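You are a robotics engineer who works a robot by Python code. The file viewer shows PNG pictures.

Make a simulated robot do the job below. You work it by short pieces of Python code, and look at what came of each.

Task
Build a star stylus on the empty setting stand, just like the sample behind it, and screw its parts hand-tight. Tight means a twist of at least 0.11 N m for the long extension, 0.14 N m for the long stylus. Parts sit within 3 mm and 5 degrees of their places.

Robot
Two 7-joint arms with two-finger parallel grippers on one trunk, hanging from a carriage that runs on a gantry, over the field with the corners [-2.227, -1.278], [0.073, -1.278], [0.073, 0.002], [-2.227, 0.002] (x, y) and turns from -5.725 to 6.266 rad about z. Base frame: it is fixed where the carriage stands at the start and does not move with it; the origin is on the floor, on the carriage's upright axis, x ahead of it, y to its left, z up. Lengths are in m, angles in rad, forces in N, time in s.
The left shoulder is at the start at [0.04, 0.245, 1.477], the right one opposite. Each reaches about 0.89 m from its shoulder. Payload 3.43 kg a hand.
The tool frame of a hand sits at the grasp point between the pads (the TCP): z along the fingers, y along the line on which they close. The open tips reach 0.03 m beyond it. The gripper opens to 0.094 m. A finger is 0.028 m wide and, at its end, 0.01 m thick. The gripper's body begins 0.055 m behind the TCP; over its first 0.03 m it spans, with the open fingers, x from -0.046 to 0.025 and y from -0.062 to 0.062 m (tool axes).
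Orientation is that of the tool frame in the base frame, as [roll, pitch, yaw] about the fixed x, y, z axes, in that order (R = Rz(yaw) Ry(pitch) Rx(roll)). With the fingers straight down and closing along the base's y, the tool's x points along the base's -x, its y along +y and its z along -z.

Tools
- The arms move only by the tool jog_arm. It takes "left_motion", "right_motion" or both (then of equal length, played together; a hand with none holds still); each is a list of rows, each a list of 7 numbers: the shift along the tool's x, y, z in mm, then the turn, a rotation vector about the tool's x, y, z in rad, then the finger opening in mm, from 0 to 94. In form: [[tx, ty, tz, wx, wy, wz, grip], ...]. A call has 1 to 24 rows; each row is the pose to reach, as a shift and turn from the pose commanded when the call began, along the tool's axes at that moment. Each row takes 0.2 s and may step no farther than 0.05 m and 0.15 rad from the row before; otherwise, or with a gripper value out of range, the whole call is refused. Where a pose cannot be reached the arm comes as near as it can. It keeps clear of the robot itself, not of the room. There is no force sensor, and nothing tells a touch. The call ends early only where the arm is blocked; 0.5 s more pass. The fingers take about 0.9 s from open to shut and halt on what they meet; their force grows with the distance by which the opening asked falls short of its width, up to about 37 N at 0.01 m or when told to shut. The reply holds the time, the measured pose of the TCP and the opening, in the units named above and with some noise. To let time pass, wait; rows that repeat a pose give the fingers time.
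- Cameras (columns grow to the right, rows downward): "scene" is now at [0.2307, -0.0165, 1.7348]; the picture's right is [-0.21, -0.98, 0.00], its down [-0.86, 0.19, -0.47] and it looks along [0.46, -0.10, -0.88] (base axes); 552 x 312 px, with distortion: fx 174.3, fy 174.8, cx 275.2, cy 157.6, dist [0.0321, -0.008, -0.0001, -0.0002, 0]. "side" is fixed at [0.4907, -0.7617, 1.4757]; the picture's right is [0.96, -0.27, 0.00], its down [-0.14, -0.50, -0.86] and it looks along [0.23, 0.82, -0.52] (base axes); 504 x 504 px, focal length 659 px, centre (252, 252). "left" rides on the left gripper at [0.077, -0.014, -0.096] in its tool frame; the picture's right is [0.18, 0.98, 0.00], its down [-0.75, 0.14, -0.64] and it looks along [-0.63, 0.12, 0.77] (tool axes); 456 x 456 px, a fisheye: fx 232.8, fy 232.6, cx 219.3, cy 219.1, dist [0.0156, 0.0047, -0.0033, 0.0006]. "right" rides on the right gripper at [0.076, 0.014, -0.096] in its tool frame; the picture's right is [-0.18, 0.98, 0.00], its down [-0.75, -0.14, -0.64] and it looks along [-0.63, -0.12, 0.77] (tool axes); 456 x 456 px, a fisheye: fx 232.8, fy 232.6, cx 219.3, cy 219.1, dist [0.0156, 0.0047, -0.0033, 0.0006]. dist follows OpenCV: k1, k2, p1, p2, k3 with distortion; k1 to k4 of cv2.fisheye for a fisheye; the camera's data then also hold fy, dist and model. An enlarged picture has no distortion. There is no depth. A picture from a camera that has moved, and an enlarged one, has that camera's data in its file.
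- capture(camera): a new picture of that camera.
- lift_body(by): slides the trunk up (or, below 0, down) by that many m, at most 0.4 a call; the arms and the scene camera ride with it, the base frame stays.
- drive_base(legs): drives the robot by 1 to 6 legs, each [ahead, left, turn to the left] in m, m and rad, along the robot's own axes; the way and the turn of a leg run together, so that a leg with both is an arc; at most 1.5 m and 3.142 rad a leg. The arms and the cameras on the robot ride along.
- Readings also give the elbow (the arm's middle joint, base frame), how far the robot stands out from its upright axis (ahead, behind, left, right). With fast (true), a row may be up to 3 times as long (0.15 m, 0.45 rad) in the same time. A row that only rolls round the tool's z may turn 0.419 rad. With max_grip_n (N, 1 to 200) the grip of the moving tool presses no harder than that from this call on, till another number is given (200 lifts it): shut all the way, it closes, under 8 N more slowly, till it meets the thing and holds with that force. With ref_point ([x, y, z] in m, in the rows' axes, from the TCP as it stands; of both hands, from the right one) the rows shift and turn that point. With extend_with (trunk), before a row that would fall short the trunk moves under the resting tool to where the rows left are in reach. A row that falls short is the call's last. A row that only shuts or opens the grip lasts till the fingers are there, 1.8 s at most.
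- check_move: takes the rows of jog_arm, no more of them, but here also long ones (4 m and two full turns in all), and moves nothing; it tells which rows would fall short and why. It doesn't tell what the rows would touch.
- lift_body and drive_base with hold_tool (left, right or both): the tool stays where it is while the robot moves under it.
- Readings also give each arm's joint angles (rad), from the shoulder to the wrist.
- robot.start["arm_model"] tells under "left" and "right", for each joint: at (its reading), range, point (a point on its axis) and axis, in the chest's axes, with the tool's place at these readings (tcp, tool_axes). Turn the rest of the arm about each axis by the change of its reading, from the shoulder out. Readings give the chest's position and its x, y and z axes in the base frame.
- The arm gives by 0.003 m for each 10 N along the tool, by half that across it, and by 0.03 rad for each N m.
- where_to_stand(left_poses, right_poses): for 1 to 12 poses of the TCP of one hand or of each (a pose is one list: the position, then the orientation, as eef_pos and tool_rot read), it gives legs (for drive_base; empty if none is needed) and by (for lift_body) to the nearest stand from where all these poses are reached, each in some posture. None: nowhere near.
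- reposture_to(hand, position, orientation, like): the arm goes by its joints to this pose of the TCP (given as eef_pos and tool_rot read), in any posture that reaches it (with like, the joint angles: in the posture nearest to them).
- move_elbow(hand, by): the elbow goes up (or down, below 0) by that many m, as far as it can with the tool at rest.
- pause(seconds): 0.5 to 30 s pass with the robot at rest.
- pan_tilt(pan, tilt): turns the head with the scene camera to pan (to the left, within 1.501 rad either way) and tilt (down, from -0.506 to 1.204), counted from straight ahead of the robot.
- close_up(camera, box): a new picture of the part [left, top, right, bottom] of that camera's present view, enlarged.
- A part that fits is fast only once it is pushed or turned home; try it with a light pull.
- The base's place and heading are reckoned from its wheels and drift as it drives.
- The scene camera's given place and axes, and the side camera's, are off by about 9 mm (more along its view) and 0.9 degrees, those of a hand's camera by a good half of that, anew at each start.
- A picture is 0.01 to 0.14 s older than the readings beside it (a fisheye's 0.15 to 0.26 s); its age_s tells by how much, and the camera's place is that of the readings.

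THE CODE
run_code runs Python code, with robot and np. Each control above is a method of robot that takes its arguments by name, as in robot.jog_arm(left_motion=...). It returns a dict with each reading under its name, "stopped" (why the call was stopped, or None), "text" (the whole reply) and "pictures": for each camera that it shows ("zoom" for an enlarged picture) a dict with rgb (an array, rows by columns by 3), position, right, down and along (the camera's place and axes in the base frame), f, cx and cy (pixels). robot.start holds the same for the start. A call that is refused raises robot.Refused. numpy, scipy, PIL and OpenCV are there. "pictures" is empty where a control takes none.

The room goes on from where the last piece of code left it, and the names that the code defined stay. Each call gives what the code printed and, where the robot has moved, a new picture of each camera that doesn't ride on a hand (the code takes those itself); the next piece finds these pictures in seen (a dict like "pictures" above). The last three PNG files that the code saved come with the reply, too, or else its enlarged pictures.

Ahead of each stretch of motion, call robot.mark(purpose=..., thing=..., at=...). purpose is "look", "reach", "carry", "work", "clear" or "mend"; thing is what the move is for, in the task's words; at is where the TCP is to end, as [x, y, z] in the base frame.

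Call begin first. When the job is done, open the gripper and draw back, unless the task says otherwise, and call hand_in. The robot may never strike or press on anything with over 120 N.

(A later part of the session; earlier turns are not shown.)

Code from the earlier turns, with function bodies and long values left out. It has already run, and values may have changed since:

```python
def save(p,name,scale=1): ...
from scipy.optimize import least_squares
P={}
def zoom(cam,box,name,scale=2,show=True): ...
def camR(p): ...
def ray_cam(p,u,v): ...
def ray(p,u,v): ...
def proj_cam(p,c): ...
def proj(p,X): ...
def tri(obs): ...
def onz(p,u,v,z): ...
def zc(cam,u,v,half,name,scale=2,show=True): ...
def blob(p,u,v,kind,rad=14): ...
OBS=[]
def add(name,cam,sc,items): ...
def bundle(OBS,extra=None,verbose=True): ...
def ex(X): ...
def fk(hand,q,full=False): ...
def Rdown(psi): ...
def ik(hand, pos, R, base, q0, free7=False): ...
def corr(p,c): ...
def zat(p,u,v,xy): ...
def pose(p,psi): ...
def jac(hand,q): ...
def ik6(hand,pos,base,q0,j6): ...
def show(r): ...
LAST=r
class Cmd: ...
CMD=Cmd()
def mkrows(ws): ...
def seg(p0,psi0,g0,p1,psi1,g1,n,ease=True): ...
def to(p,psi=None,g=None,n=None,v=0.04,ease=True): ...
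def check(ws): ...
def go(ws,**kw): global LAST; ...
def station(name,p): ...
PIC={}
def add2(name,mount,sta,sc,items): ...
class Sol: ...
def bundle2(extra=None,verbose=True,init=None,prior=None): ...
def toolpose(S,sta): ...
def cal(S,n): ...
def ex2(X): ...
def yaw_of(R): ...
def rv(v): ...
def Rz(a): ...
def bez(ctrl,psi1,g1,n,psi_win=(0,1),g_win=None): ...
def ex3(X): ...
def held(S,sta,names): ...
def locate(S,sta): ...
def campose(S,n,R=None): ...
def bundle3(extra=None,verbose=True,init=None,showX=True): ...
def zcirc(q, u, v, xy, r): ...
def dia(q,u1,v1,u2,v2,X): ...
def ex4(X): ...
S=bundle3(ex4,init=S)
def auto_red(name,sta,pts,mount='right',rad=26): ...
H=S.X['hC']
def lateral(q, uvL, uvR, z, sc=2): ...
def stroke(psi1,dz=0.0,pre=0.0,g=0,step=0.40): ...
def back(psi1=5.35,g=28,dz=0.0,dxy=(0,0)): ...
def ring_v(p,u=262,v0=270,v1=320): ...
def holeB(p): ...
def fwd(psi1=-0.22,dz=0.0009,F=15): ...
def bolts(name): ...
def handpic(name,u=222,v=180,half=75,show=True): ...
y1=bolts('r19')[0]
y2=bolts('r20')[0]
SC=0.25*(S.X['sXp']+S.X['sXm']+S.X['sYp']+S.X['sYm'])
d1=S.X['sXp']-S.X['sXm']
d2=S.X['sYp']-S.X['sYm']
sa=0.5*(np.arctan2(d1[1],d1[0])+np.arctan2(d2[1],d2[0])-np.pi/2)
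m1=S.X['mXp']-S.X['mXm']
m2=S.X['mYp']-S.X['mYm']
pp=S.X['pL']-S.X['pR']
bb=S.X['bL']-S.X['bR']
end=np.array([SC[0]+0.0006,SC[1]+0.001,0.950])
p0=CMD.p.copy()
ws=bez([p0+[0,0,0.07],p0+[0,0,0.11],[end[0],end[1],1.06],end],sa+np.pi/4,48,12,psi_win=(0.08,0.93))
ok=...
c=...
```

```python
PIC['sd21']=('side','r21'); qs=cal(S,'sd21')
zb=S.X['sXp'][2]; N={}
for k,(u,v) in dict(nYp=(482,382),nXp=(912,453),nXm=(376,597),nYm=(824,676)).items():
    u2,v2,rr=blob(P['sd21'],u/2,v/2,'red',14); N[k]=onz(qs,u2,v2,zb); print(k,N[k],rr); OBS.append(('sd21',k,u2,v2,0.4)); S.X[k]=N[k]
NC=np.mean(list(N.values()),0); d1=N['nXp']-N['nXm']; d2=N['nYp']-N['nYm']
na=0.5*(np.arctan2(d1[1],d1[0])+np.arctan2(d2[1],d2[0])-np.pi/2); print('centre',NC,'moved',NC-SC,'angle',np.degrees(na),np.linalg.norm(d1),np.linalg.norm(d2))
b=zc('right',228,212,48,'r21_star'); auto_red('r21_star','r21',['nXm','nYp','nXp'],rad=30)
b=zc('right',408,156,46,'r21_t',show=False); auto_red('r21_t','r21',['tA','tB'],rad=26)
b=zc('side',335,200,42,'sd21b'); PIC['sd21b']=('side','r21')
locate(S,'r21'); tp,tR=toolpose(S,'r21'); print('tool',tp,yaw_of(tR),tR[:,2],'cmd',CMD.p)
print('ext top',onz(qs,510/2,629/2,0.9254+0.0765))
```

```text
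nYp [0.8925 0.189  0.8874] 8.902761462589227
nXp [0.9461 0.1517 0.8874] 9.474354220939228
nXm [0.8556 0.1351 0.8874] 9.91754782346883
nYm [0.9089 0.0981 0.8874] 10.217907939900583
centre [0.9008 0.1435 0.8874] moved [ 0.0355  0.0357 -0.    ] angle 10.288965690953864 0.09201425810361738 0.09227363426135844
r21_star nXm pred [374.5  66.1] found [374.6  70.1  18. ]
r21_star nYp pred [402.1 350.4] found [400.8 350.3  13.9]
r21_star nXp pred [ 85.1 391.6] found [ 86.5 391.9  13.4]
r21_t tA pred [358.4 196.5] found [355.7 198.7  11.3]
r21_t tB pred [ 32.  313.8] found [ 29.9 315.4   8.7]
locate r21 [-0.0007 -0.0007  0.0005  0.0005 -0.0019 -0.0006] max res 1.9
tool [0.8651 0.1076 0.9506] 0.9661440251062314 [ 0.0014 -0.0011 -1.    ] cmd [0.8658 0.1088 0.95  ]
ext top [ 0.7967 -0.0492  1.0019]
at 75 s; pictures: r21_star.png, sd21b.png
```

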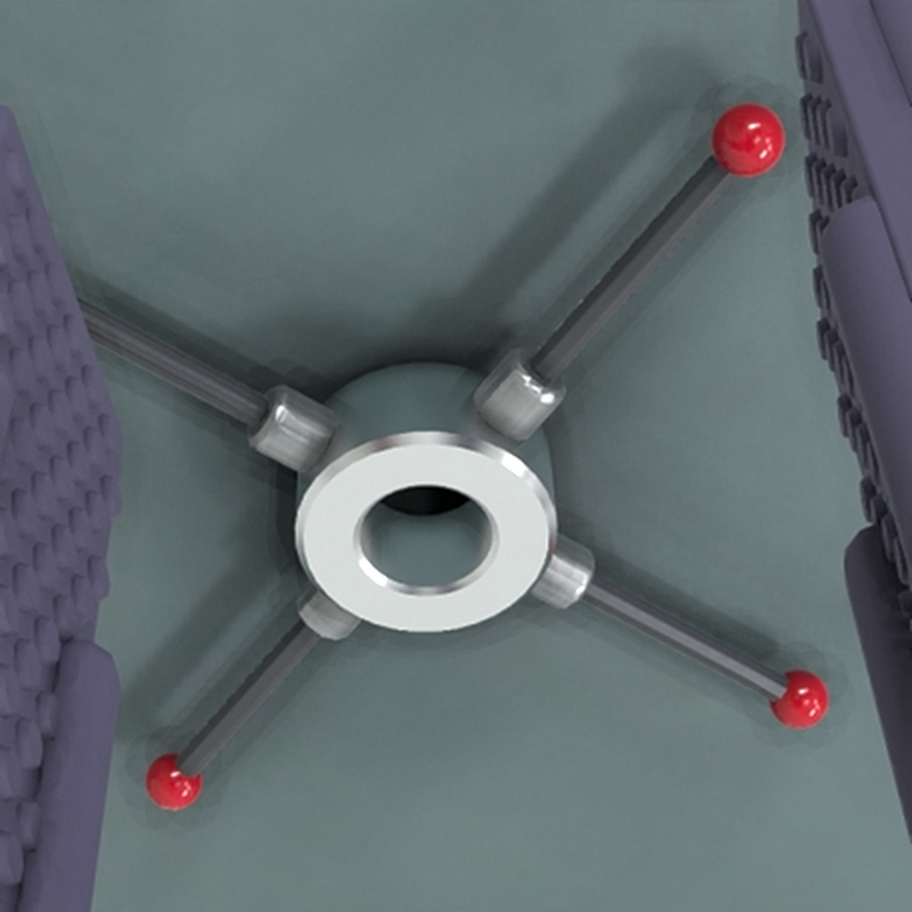

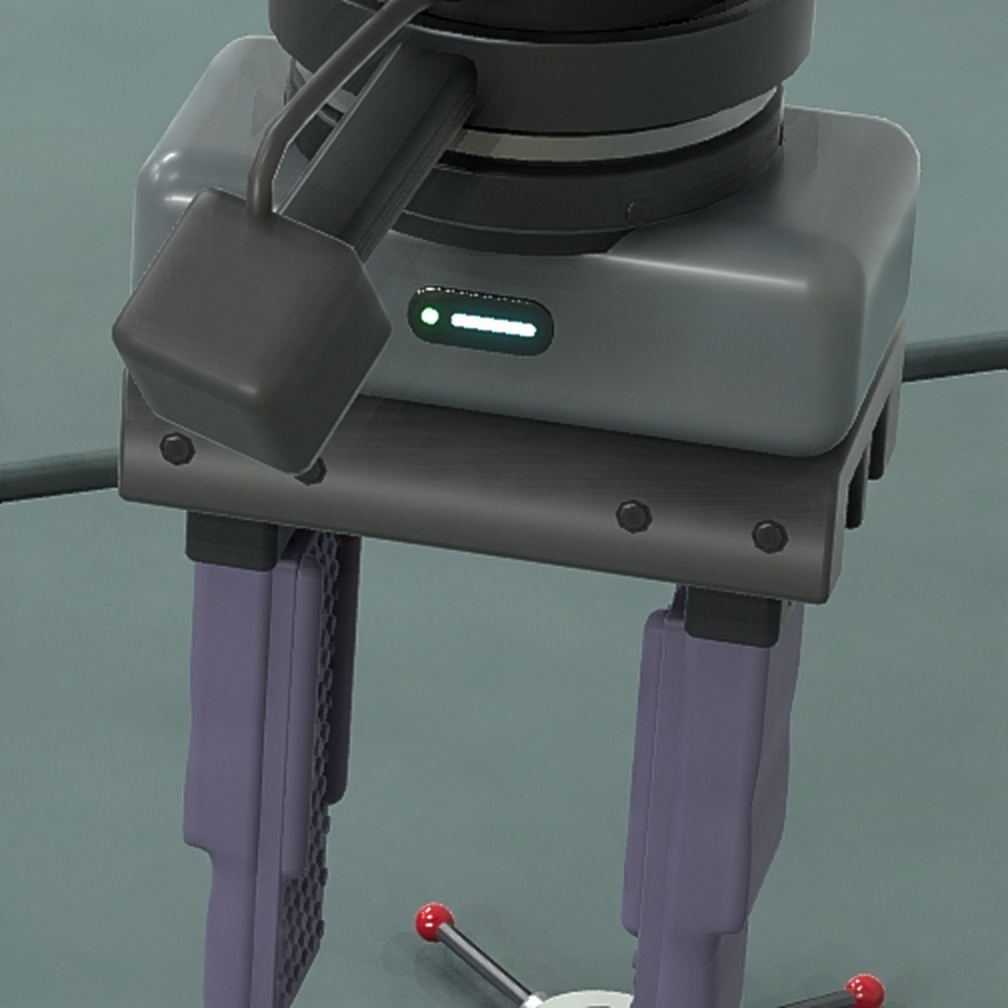

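```python
off=CMD.p-tp
tgt=np.array([NC[0],NC[1],0.9145])+off
ws=to(tgt+[0,0,0.022],na+np.pi/4,48,n=3); ws+=seg(ws[-1][0],ws[-1][1],48,tgt,ws[-1][1],48,2)
check(ws)
q=np.array(LAST['right_joint angles'])
for cz in (1.38,1.35,1.32,1.29,1.26):
    for z in (0.9145,0.96):
        qq,e=ik('right',[NC[0],NC[1],z],Rdown(na+np.pi/4),(0.074,-0.001,1.051,cz),q); print(cz,z,np.round(qq,2),round(e,1))
```

```text
every row is in reach
1.38 0.9145 [ 1.2   0.61 -2.57  0.19 -0.62  0.97  1.94] 3.9
1.38 0.96 [ 1.39  0.69 -2.52  0.38 -0.82  0.85  1.78] 0.0
1.35 0.9145 [ 1.35  0.67 -2.56  0.36 -0.72  0.89  1.86] 0.0
1.35 0.96 [ 1.46  0.72 -2.44  0.42 -0.97  0.78  1.65] 0.0
1.32 0.9145 [ 1.43  0.7  -2.48  0.4  -0.9   0.82  1.71] 0.0
1.32 0.96 [ 1.54  0.75 -2.39  0.46 -1.08  0.72  1.57] 0.0
1.29 0.9145 [ 1.5   0.73 -2.42  0.44 -1.03  0.75  1.61] 0.0
1.29 0.96 [ 1.61  0.77 -2.38  0.49 -1.16  0.68  1.52] 0.0
1.26 0.9145 [ 1.57  0.76 -2.38  0.48 -1.12  0.7   1.54] 0.0
1.26 0.96 [ 1.69  0.78 -2.39  0.53 -1.23  0.67  1.49] 0.0
at 75 s; pictures: scene, side
```

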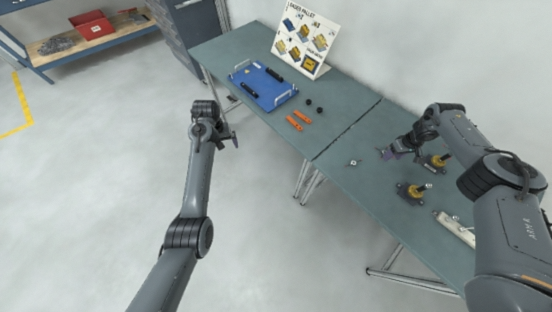

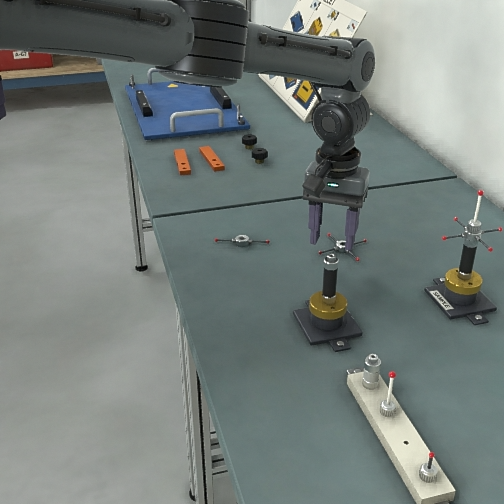

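```python
robot.mark(purpose='reach',thing='four-way star',at=[float(NC[0]),float(NC[1]),0.9145])
e=tgt+[0,0,0.019]
ws=bez([[e[0],e[1],0.952],e],na+np.pi/4,48,5); ws[-1]=(e+[0,0,0.0004],ws[-1][1],48); ws.append((e,ws[-1][1],48))
go(ws)
handpic('r22',226,178,62); c=zc('side',343,226,42,'sd22'); PIC['sd22']=('side','r22')
P['R22']=robot.capture(camera='right')['pictures']['right']; save(P['R22'],'R22.png',2)
```

```text
t 79.8 stopped None cmd [0.9015 0.1447 0.9329] psi 0.965 dp [-0.7 -1.   1.3] dr [ 0.001 -0.    -0.001] grip 0.0479 q [0.878, 0.649, 0.29, 0.323, -0.611, -1.309, -0.007] chest z 1.3805
["right joints allow a turn about the tool's z of: [4.189, -2.967]"]
at 80 s; pictures: scene, side, r22.png, sd22.png, R22.png
```

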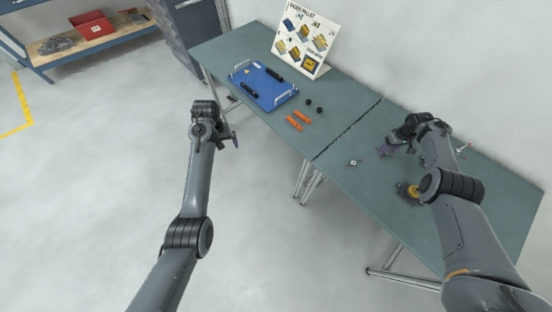

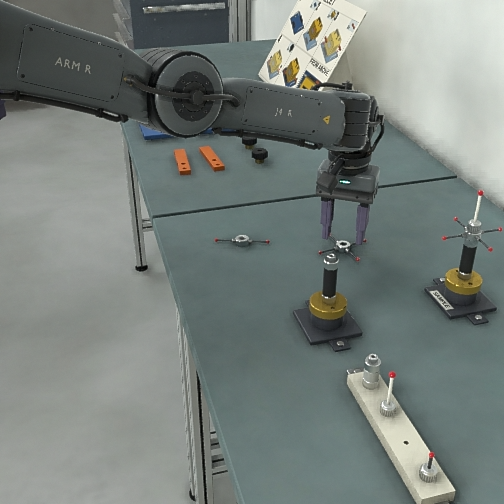

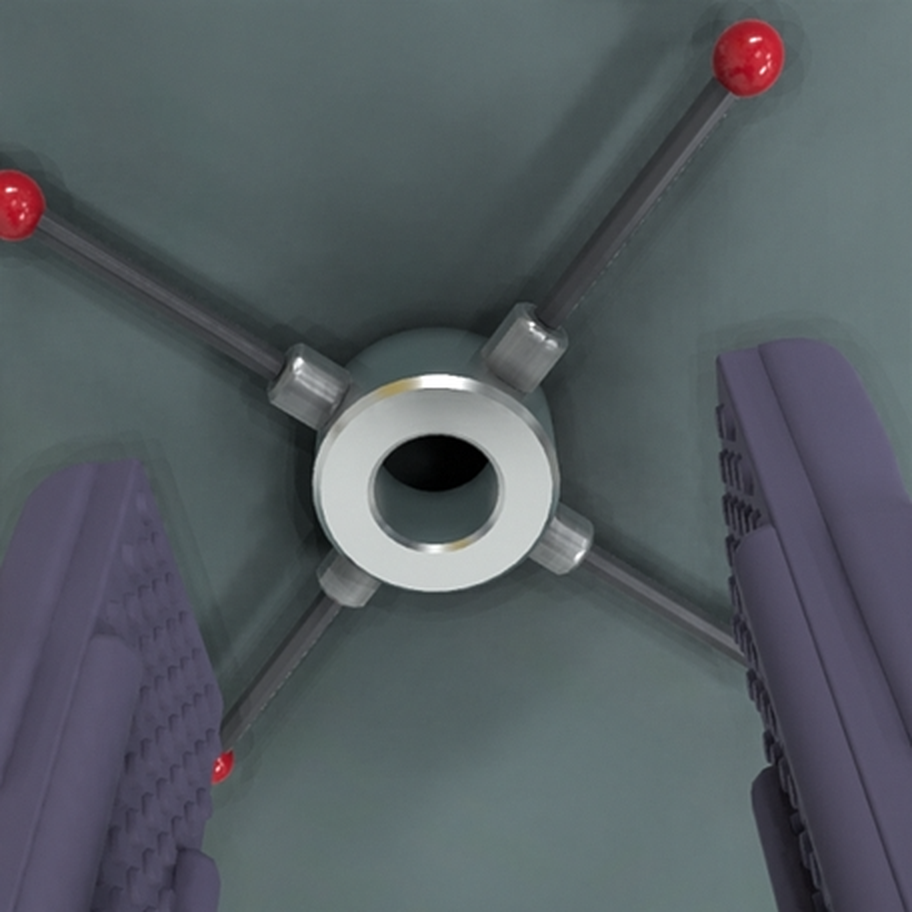

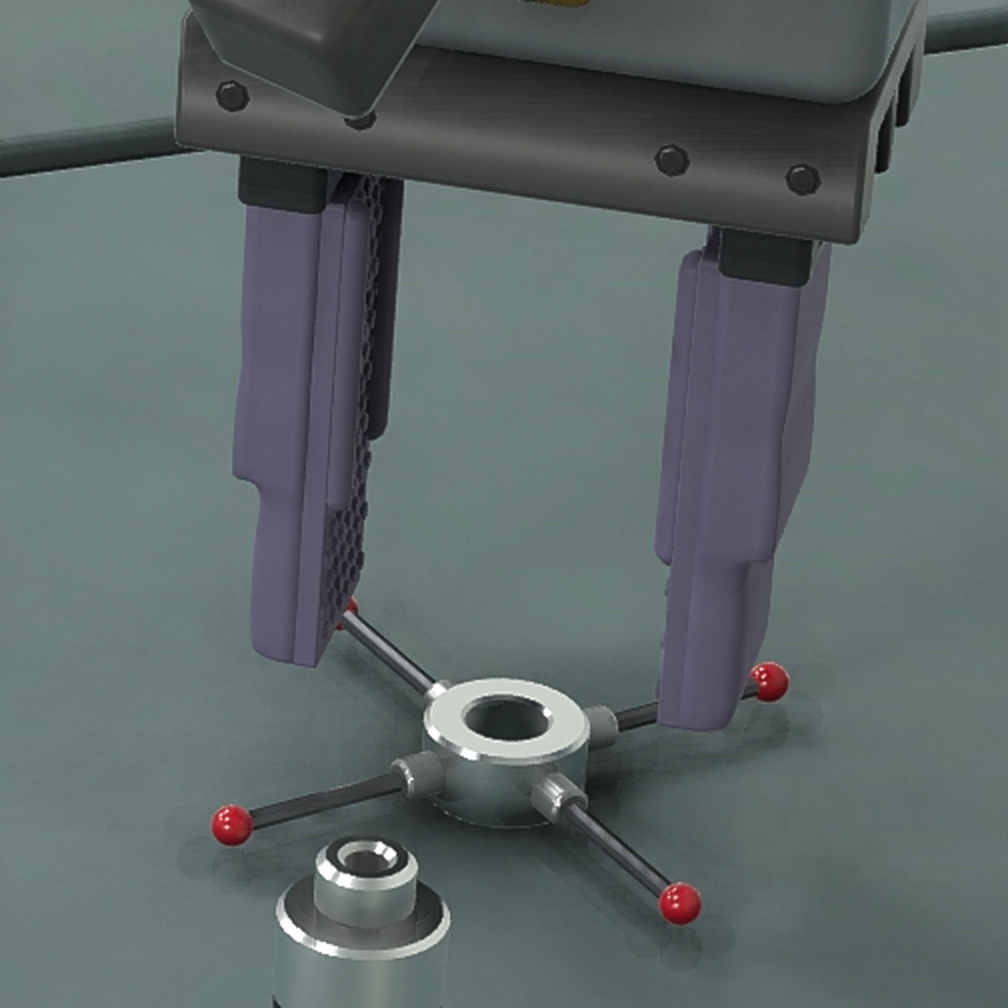

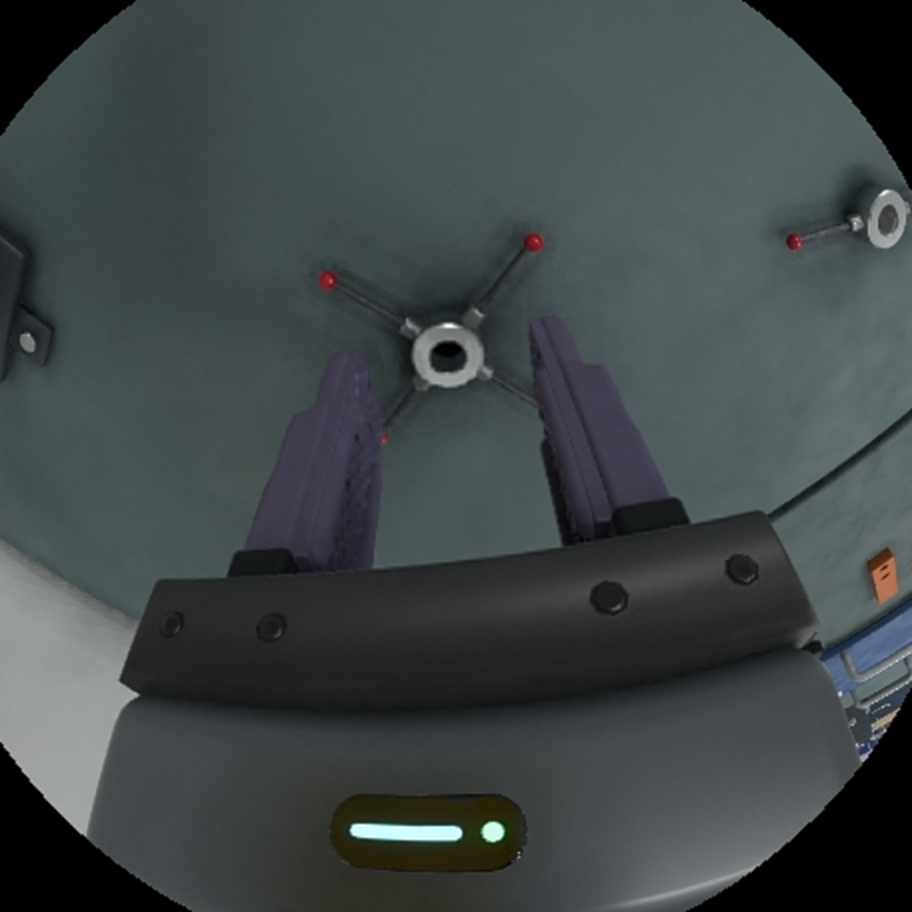

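```python
b=zc('right',215,135,62,'r22b',show=False); auto_red('r22b','r22',['nXm','nYm'],rad=30)
b=zc('right',400,120,40,'r22t',show=False); auto_red('r22t','r22',['tB'],rad=30)
add2('sd22','side','r22',2,[('T_b0',232.5,96),('T_b2',671.5,160),('T_b3',804,179)])
S.X['nC']=np.array([NC[0],NC[1],zb+0.0057]); add2('r22','right','r22',2,[('nC',436,493)])
locate(S,'r22'); tp,tR=toolpose(S,'r22'); print('tool',tp,yaw_of(tR),tR[:,2],'cmd',CMD.p,'star-tool',(NC-tp)*1000,'want psi',na+np.pi/4)
qs=cal(S,'sd22'); print('hub bottom z',zcirc(qs,500/2,826/2,NC[:2],0.0118),'hub top',zat(qs,507/2,716/2,NC[:2]))
```

```text
r22b nXm pred [410.3 195.7] found [400.  204.5  16.5]
r22b nYm pred [ 73.  263.3] found [ 67.  270.5  15.4]
r22t tB pred [168.1 272.2] found [153.2 279.   14. ]
locate r22 [-0.0021 -0.0001  0.0009  0.0002  0.0038  0.0006] max res 3.0
tool [0.8991 0.1428 0.9352] 0.9654671505161994 [-0.0043 -0.0008 -1.    ] cmd [0.9015 0.1447 0.9329] star-tool [  1.6566   0.6908 -47.743 ] want psi 0.9649744913293266
hub bottom z 0.8819031589918362 hub top 0.8934244968751627
at 80 s; pictures: 169_zoom.png, 170_zoom.png
```

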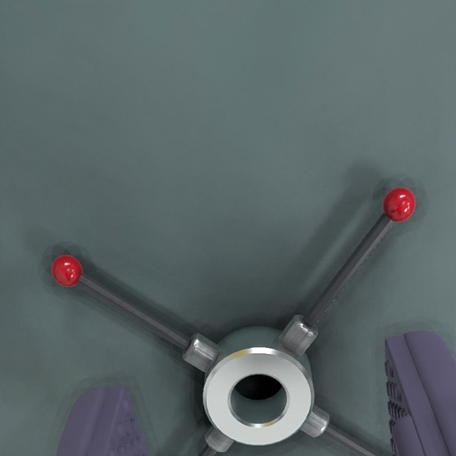

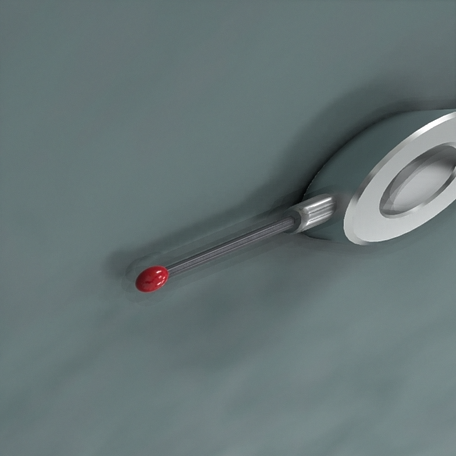

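```python
e=CMD.p+[0.0017,0.0007,-0.0203]
ws=[(CMD.p+(e-CMD.p)*np.array([a,a,b]),CMD.psi,48) for a,b in ((0.5,0.2),(0.9,0.55),(1,0.85),(1,0.98),(1,1))]
if 'every row' in check(ws)['text']:
    go(ws)
    handpic('r23',226,165,70); c=zc('side',343,232,42,'sd23'); PIC['sd23']=('side','r23')
```

```text
every row is in reach
t 81.0 stopped None cmd [0.9032 0.1454 0.9126] psi 0.965 dp [-0.3 -1.2 -0.5] dr [ 0.001 -0.    -0.001] grip 0.0479 q [0.885, 0.604, 0.342, 0.274, -0.286, -1.283, -0.316] chest z 1.382
["right joints allow a turn about the tool's z of: [3.84, -2.793]"]
at 81 s; pictures: scene, side, r23.png, sd23.png
```

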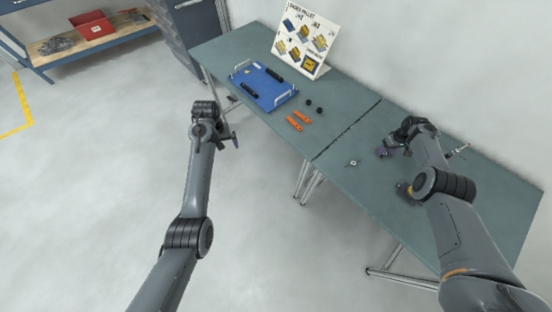

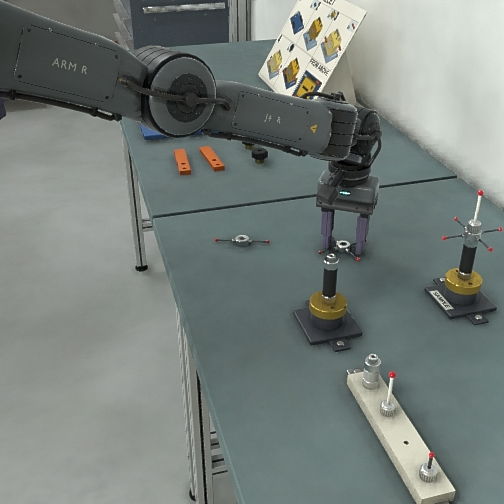

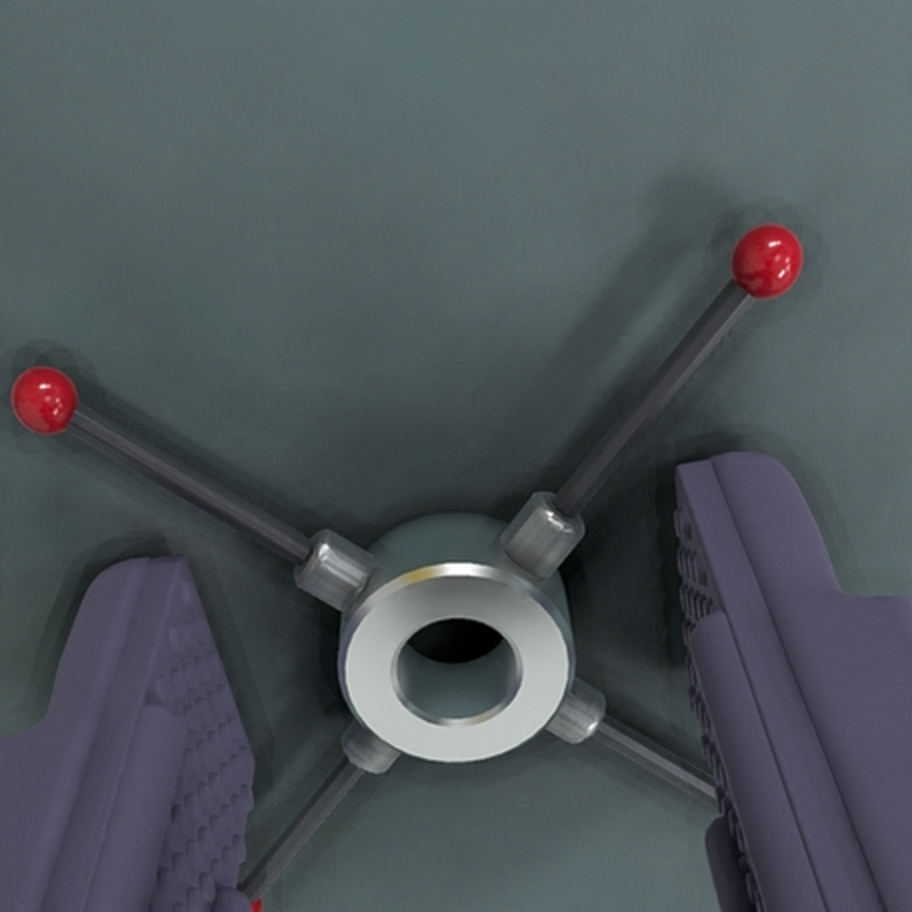

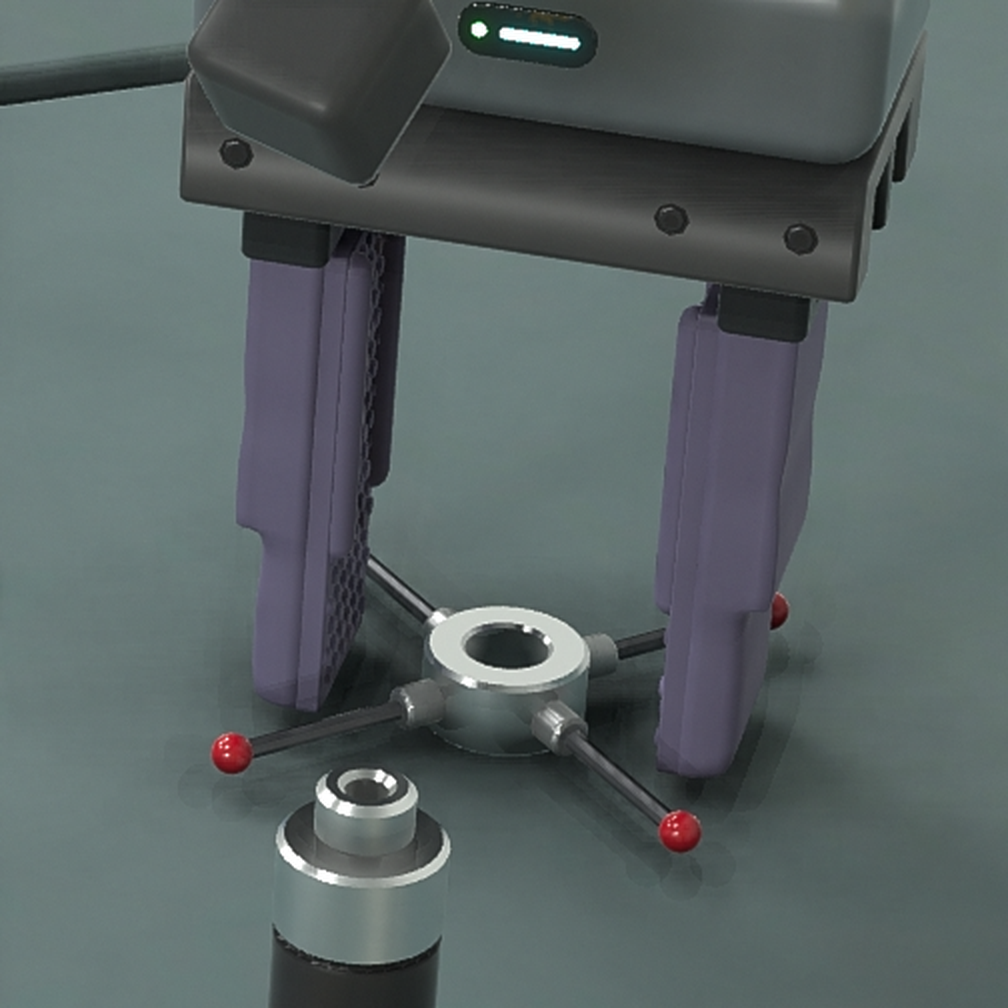

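```python
auto_red('r23','r23',['nXm','nYm'],rad=30); add2('r23','right','r23',2,[('nC',457,672)])
add2('sd23','side','r23',2,[('T_b0',235.5,153.5),('T_b2',671,219),('T_b3',801,239)])
locate(S,'r23'); tp,tR=toolpose(S,'r23'); print('tool',tp,yaw_of(tR),tR[:,2],'cmd',CMD.p,'star in tool',tR.T@(NC-tp)*1000)
if np.linalg.norm((NC-tp)[:2])<0.002 and 0.9125<tp[2]<0.9160:
    go([(CMD.p.copy(),CMD.psi,0)],max_grip_n=7)
    handpic('r24',226,165,70); c=zc('side',343,232,42,'sd24'); PIC['sd24']=('side','r24')
```

```text
r23 nXm pred [383.  122.6] found [384.2 130.4  17.8]
r23 nYm pred [ 19.8 193.6] found [ 22.4 200.1  16.5]
locate r23 [-0.0009 -0.0011  0.0004 -0.0015 -0.0007  0.0002] max res 3.6
tool [0.9013 0.1428 0.9149] 0.9650849315722417 [-0.0004 -0.0011 -1.    ] cmd [0.9032 0.1454 0.9126] star in tool [-0.258   0.8043 27.4197]
t 83.0 stopped None cmd [0.9032 0.1454 0.9126] psi 0.965 dp [ 0.  -1.3 -0.7] dr [ 0.001 -0.    -0.001] grip 0.0309 q [0.885, 0.604, 0.34, 0.272, -0.286, -1.281, -0.316] chest z 1.3819
["right joints allow a turn about the tool's z of: [3.84, -2.793]"]
at 83 s; pictures: scene, side, r24.png, sd24.png
```

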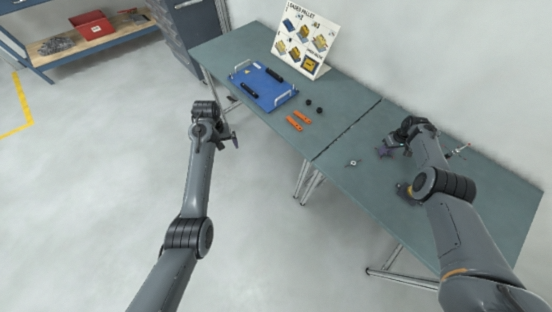

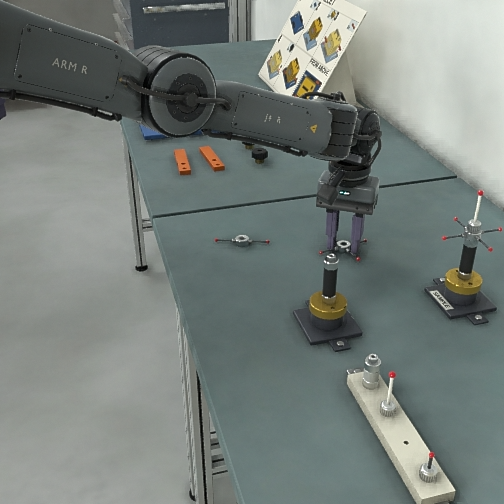

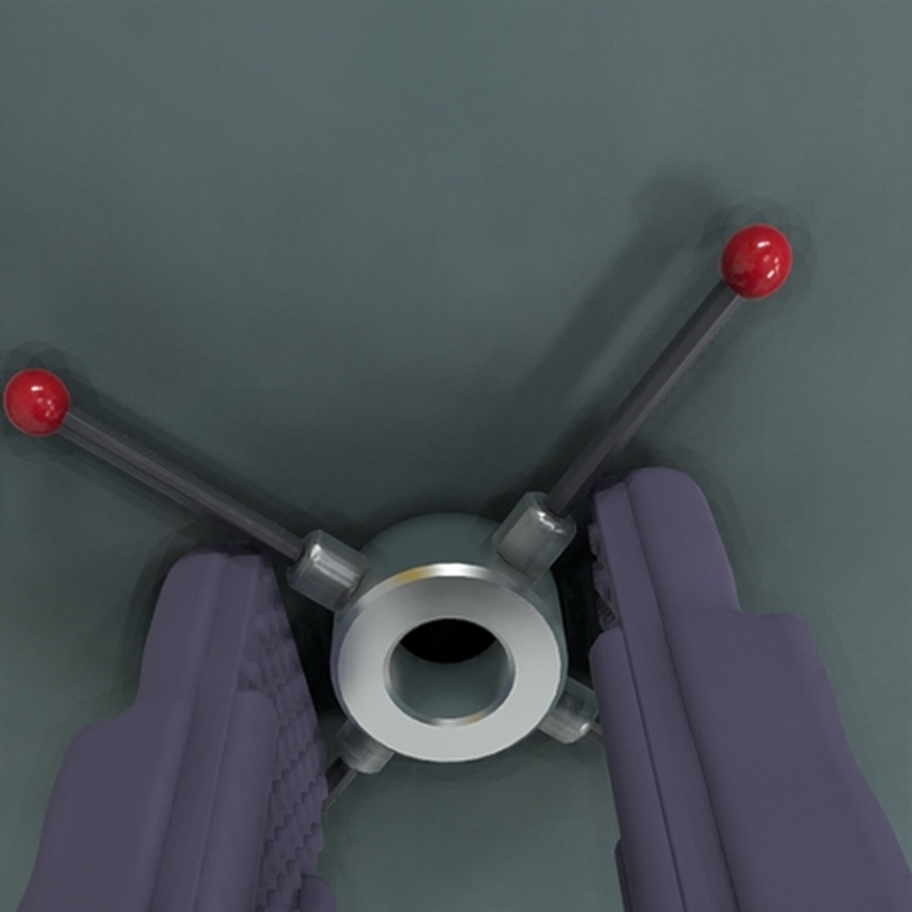

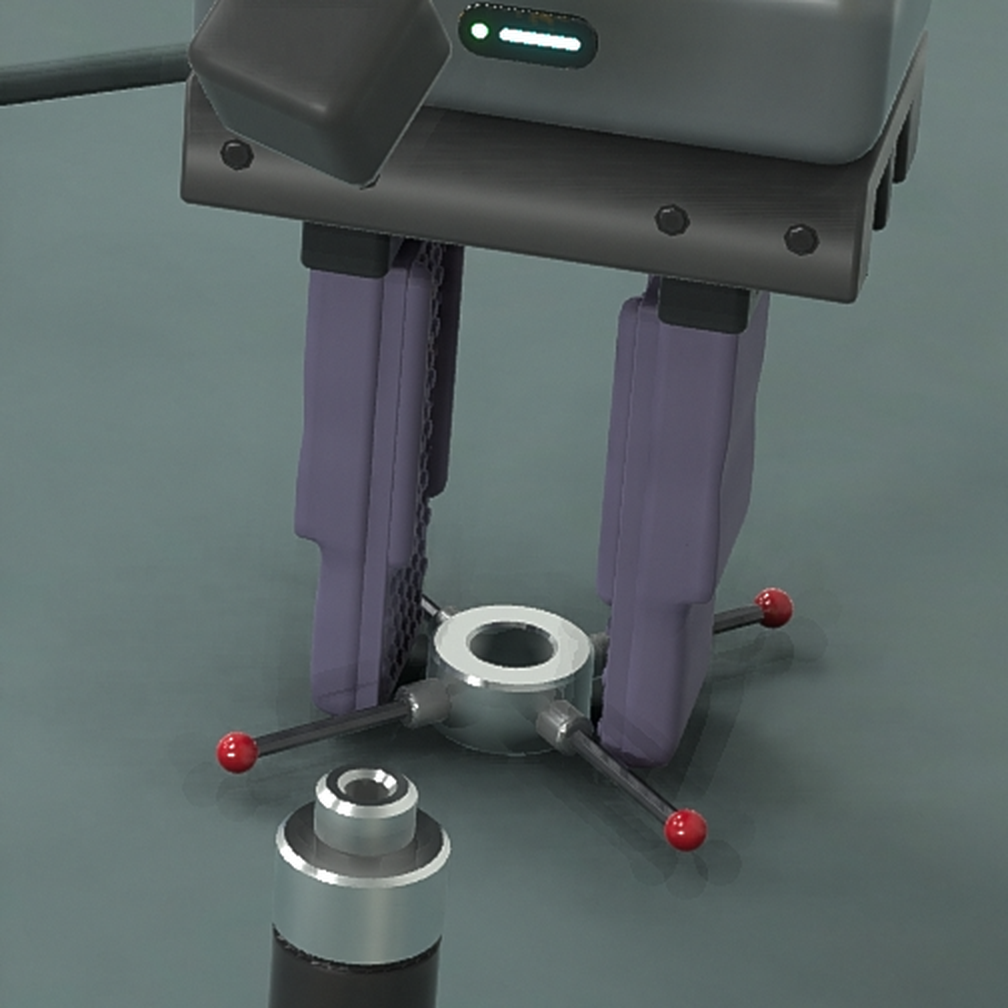

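```python
TOP=np.array([0.7967,-0.0492,1.0019])
end=np.array([TOP[0]+0.001,TOP[1]+0.001,1.039])
p0=CMD.p.copy()
ws=bez([p0+[0,0,0.10],[0.875,0.09,1.075],[end[0]+0.005,end[1]+0.01,1.075],end],np.pi/4,0,13,psi_win=(0.15,0.9)); ws[-1]=(end+[0,0,0.0005],ws[-1][1],0); ws.append((end,ws[-1][1],0))
for w in ws: print(w[0],'hub bottom %.3f'%(w[0][2]-0.032),'dist %.3f'%np.linalg.norm(w[0][:2]-TOP[:2]))
r=check(ws)
r=check(ws+[(end+[0,0,-0.012],ws[-1][1],0),(end+[0,0,0.03],ws[-1][1],0)])
q=np.array(LAST['right_joint angles'])
for cz in (1.38,1.41,1.44,1.47):
    for z in (1.028,1.06):
        qq,e=ik('right',[TOP[0],TOP[1],z],Rdown(np.pi/4),(0.074,-0.001,1.051,cz),q); print(cz,z,np.round(qq,2),round(e,1))
```

```text
[0.903  0.145  0.9253] hub bottom 0.893 dist 0.221
[0.902  0.1431 0.9436] hub bottom 0.912 dist 0.219
[0.8994 0.1382 0.9659] hub bottom 0.934 dist 0.214
[0.8942 0.1284 0.99  ] hub bottom 0.958 dist 0.203
[0.8859 0.1127 1.0131] hub bottom 0.981 dist 0.185
[0.8746 0.0918 1.0324] hub bottom 1.000 dist 0.161
[0.8613 0.0674 1.0466] hub bottom 1.015 dist 0.133
[0.8473 0.0417 1.0556] hub bottom 1.024 dist 0.104
[0.8334 0.0165 1.0599] hub bottom 1.028 dist 0.075
[ 0.8205 -0.0067  1.0599] hub bottom 1.028 dist 0.049
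[ 0.8095 -0.0266  1.0561] hub bottom 1.024 dist 0.026
[ 0.8014 -0.0413  1.0488] hub bottom 1.017 dist 0.009
[ 0.7977 -0.0482  1.0395] hub bottom 1.007 dist 0.001
[ 0.7977 -0.0482  1.039 ] hub bottom 1.007 dist 0.001
right hand would fall short: row 8, 9, 10, 11, 12, 13, 14 (row 8: the arm would meet the robot's body; short by 0.009 m and 0.0 rad; another posture of the arm reaches the last pose; with extend_with the robot looks for a place from which the rows are in reach)
right hand would fall short: row 8, 9, 10, 11, 12, 13, 14, 15, 16 (row 8: the arm would meet the robot's body; short by 0.009 m and 0.0 rad; another posture of the arm reaches the last pose; with extend_with the robot looks for a place from which the rows are in reach)
1.38 1.028 [ 0.22  0.31  0.94  1.66 -0.   -2.01 -0.71] 12.5
1.38 1.06 [ 0.23  0.32  0.93  1.69 -0.   -2.01 -0.71] 33.2
1.41 1.028 [ 0.21  0.29  0.94  1.62 -0.   -1.98 -0.7 ] 0.0
1.41 1.06 [ 0.22  0.31  0.94  1.66 -0.   -2.01 -0.71] 13.8
1.44 1.028 [ 0.26  0.24  1.07  1.56 -0.36 -1.91 -0.48] 0.0
1.44 1.06 [ 0.2   0.3   0.92  1.63  0.05 -1.98 -0.74] 0.0
1.47 1.028 [ 0.3   0.24  1.17  1.46 -0.71 -1.86 -0.22] 0.0
1.47 1.06 [ 0.26  0.24  1.06  1.57 -0.33 -1.92 -0.5 ] 0.0
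at 83 s; pictures: scene, side
```

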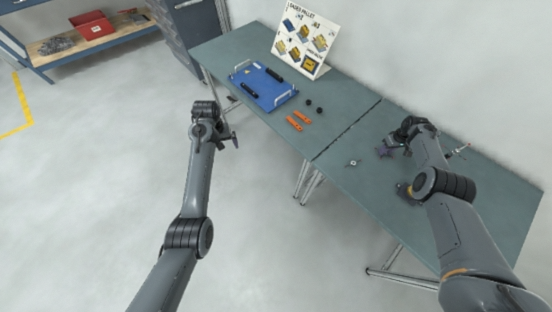

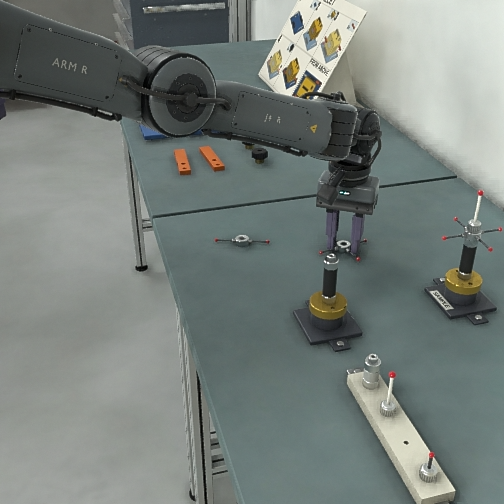

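```python
robot.mark(purpose='carry',thing='four-way star',at=[float(TOP[0]),float(TOP[1]),1.028])
r=robot.lift_body(by=0.138); LAST=r; show(r)
CMD.p=CMD.p+[0,0,0.138]; print('dp',(np.array(r['right_eef_pos'])-CMD.p)*1000)
handpic('r25',226,165,70)
p0=CMD.p.copy()
ws=bez([[0.85,0.05,1.055],[end[0]+0.003,end[1]+0.006,1.058],end],np.pi/4,0,9,psi_win=(0.0,0.9)); ws[-1]=(end+[0,0,0.0005],ws[-1][1],0); ws.append((end,ws[-1][1],0))
for w in ws: print(w[0],'hub bottom %.3f'%(w[0][2]-0.032),'dist %.3f'%np.linalg.norm(w[0][:2]-TOP[:2]))
r=check(ws+[(end+[0,0,-0.012],ws[-1][1],0),(end+[0,0,0.025],ws[-1][1],0)])
```

```text
{'stopped': None, 'clock': 85.2, 'right_eef_pos': [0.9031, 0.1451, 1.0505], 'right_tool_rot': [3.141, 0.001, -2.178], 'right_grip_width': 0.031, 'right_joint angles': [0.885, 0.604, 0.34, 0.274, -0.29, -1.283, -0.314], 'right_elbow': [0.598, 0.0117, 1.3676], 'robot x, y, heading': [0.0731, -0.0042, 1.051], 'chest position': [0.073, -0.0012, 1.5188]}
dp [-0.0602 -0.2625 -0.0788]
[0.8961 0.1327 1.0512] hub bottom 1.019 dist 0.207
[0.8853 0.1132 1.052 ] hub bottom 1.020 dist 0.185
[0.8719 0.0888 1.0529] hub bottom 1.021 dist 0.157
[0.8569 0.0615 1.0536] hub bottom 1.022 dist 0.126
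[0.8414 0.0332 1.0539] hub bottom 1.022 dist 0.094
[0.8266 0.0058 1.0532] hub bottom 1.021 dist 0.063
[ 0.8134 -0.0186  1.0512] hub bottom 1.019 dist 0.035
[ 0.8031 -0.0379  1.047 ] hub bottom 1.015 dist 0.013
[ 0.7977 -0.0482  1.0395] hub bottom 1.007 dist 0.001
[ 0.7977 -0.0482  1.039 ] hub bottom 1.007 dist 0.001
every row is in reach
at 85 s; pictures: scene, side, r25.png
```

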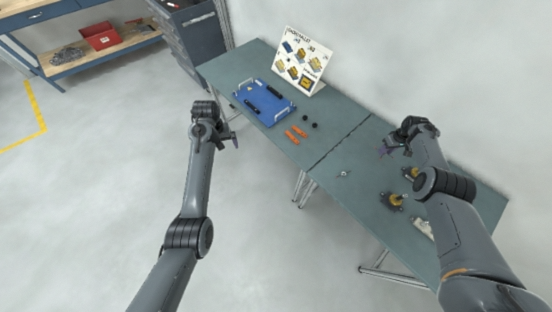

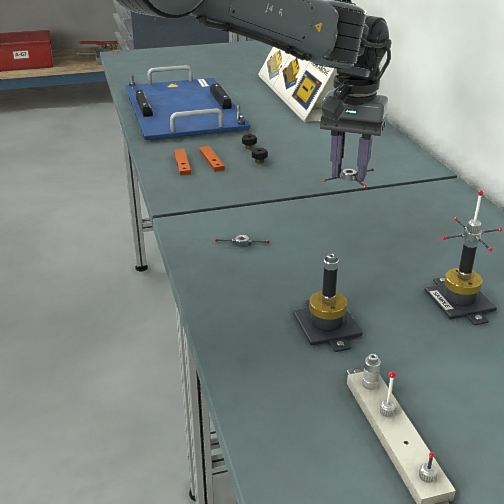

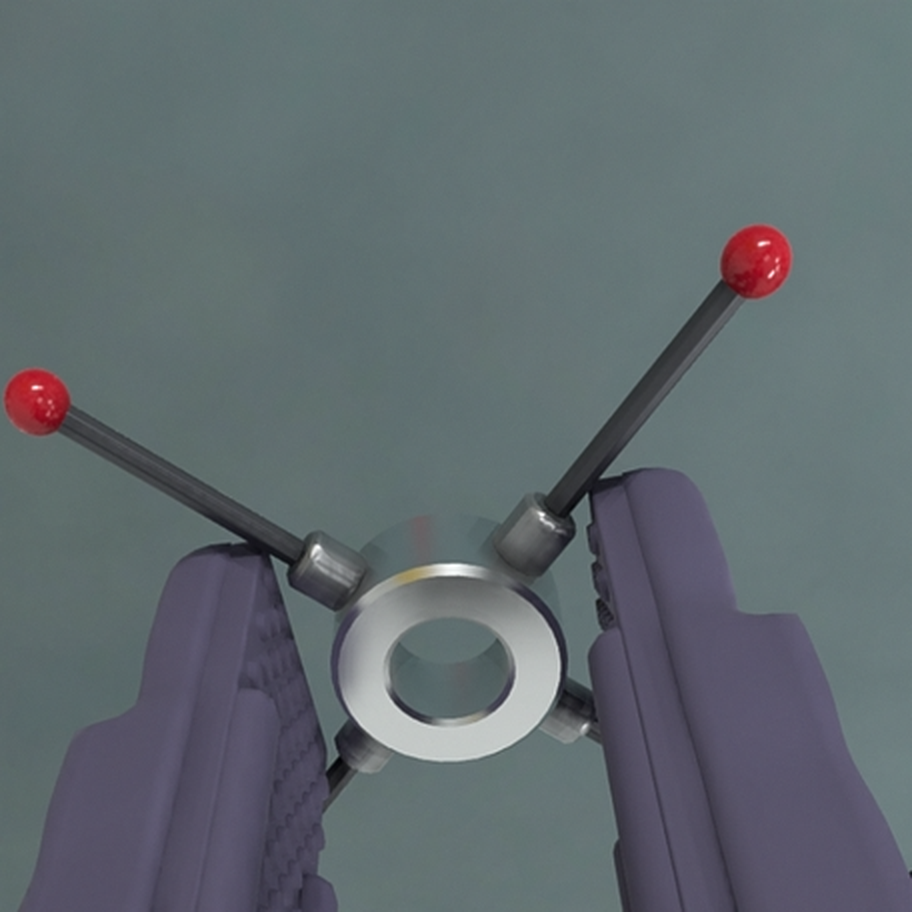

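```python
ws[-2]=(end+[0,0,0.0015],np.pi/4,0); ws[-1]=(end+[0,0,0.001],np.pi/4,0)
go(ws)
handpic('r26',226,165,70); c=zc('side',331,240,42,'sd26'); PIC['sd26']=('side','r26')
```

```text
t 87.7 stopped None cmd [ 0.7977 -0.0482  1.04  ] psi 0.785 dp [ 0.  -1.1  1.9] dr [-0.001  0.005  0.001] grip 0.031 q [0.335, 0.353, 1.243, 1.182, -1.34, -1.785, 0.344] chest z 1.519
["right joints allow a turn about the tool's z of: [4.712, -0.175]"]
at 88 s; pictures: scene, side, r26.png, sd26.png
```

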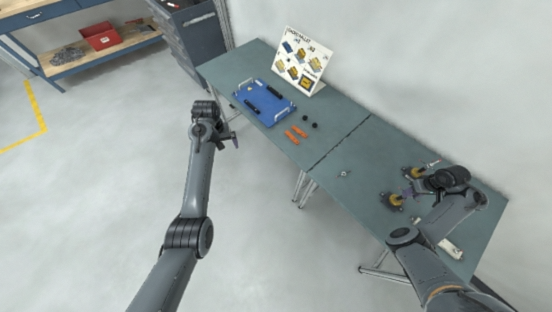

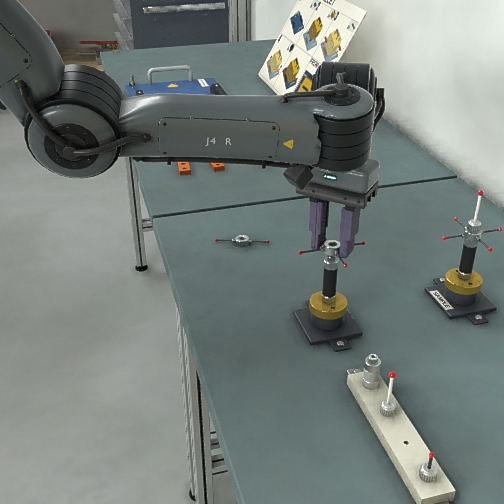

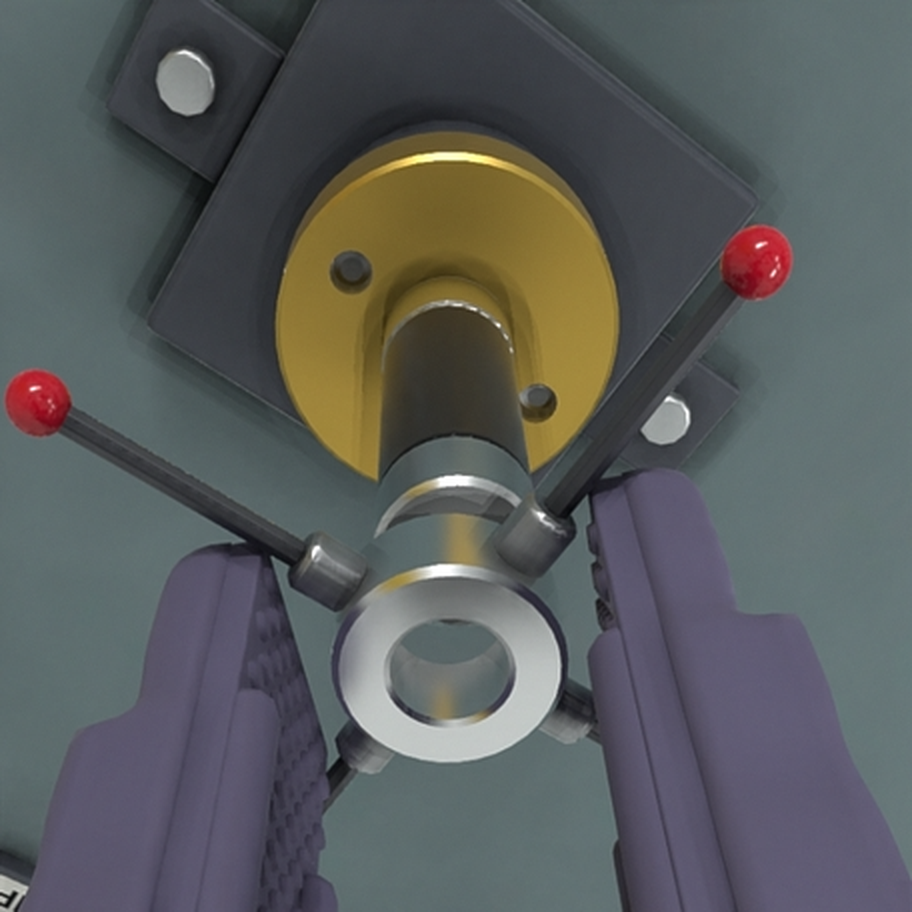

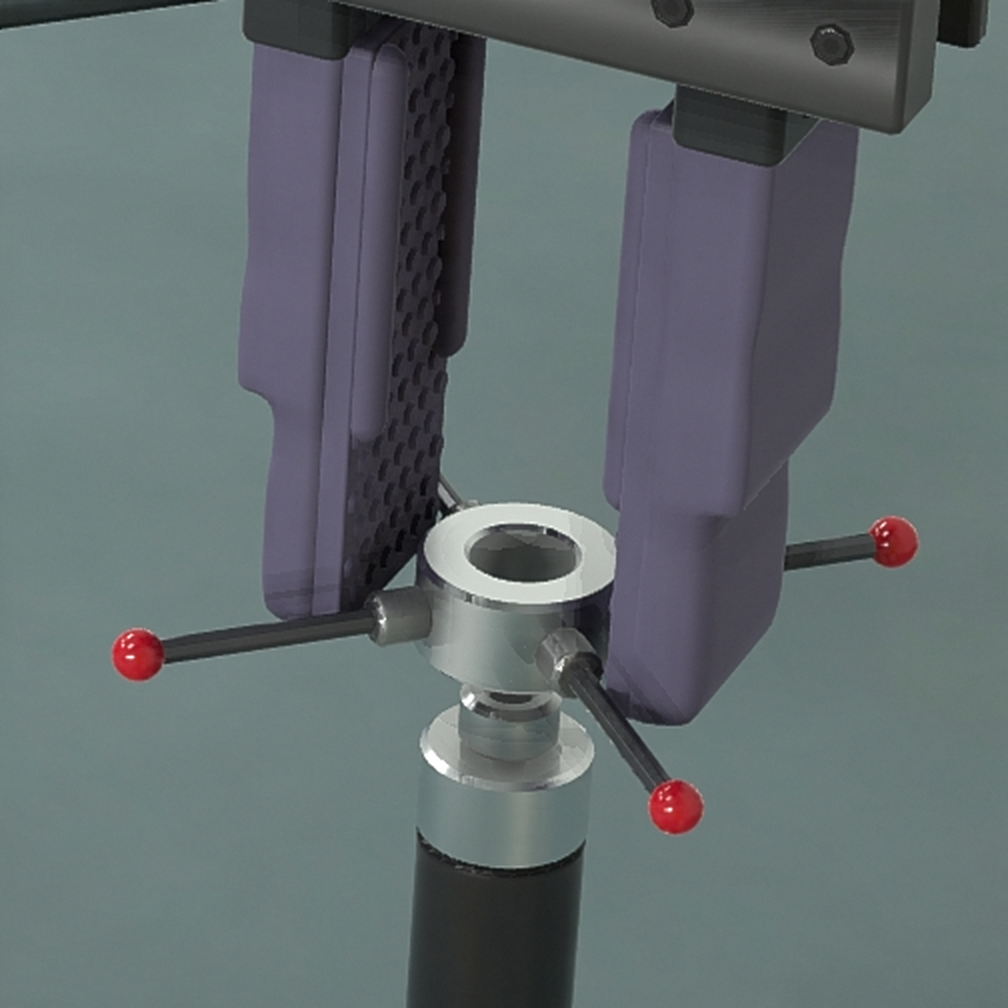

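```python
add2('r26','right','r26',2,[('bR',185.5,84),('hB',351,272),('hA',537,402.5),('bL',665.5,420.5)])
add2('sd26','side','r26',2,[('T_b3',831.5,44.5)])
locate(S,'r26'); tp,tR=toolpose(S,'r26'); print('tool',tp,yaw_of(tR),tR[:,2],'cmd',CMD.p)
def fit_star(obs,c0,free_tilt=True):
    M={'Xp':[.046,0,0],'Xm':[-.046,0,0],'Yp':[0,.046,0],'Ym':[0,-.046,0],'top':[0,0,.0058]}
    def res(x):
        R=rv(x[3:]); r=[]
        for q,k,u,v,s in obs: r+=list((proj(q,x[:3]+R@np.array(M[k]))[0]-[u,v])/s)
        return np.r_[r,x[3:5]/0.01]
    s=least_squares(res,np.r_[c0,0,0,0],x_scale=0.001); print('star',s.x[:3],'rot deg',np.degrees(s.x[3:]),'max res %.1f'%np.abs(s.fun).max()); return s.x
qh=cal(S,'r26'); qs=cal(S,'sd26')
ob=[(qh,'Xm',*blob(P['r26'],378,131,'red',28)[:2],1.0),(qh,'Ym',*blob(P['r26'],19,201,'red',28)[:2],1.0),(qh,'top',225,336,1.0)]
ob+=[(qs,k,*blob(P['sd26'],u/2,v/2,'red',20)[:2],0.4) for k,u,v in (('Xm',138,654),('Xp',893,541),('Ym',676,806))]+[(qs,'top',522.5/2,552/2,0.6)]
x=fit_star(ob,TOP+[0,0,0.015])
n1,d1=lateral(qh,(378,500),(531,490),0); n2,d2=lateral(qs,(421,742),(594,750),0)
print('ext top by side ray',TOP,'lateral offsets of star mm: hand',(n1@x[:2]-d1)*1000,n1,'side',(n2@x[:2]-d2)*1000,n2,'star-top',(x[:3]-TOP)*1000)
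```

```text
locate r26 [-0.0003 -0.0007  0.0005 -0.0006 -0.0006 -0.0003] max res 1.2
tool [ 0.7964 -0.0509  1.0425] 0.7875547050964691 [-0.0036 -0.0023 -1.    ] cmd [ 0.7977 -0.0482  1.04  ]
star [ 0.7963 -0.0508  1.0152] rot deg [-0.0584  0.1116  0.0749] max res 1.4
ext top by side ray [ 0.7967 -0.0492  1.0019] lateral offsets of star mm: hand 1.3105585090661398 [ 0.6129 -0.7902] side 0.1907080736360811 [ 0.9171 -0.3988] star-top [-0.3578 -1.6274 13.2783]
at 88 s; pictures: none, as the robot has not moved
```

```python
e=CMD.p+[0.0005,0.0018,-0.0062]
go([(CMD.p+(e-CMD.p)*np.array([a,a,b]),CMD.psi,0) for a,b in ((0.7,0.3),(1,0.75),(1,0.97),(1,1))])
handpic('r27',226,165,70); c=zc('side',331,240,42,'sd27'); PIC['sd27']=('side','r27')
```

```text
t 89.0 stopped None cmd [ 0.7982 -0.0464  1.0338] psi 0.785 dp [ 1.7 -0.3  1.1] dr [-0.001  0.005  0.   ] grip 0.031 q [0.291, 0.34, 1.187, 1.208, -1.178, -1.733, 0.234] chest z 1.5201
["right joints allow a turn about the tool's z of: [4.887, -3.491]"]
at 89 s; pictures: scene, side, r27.png, sd27.png
```

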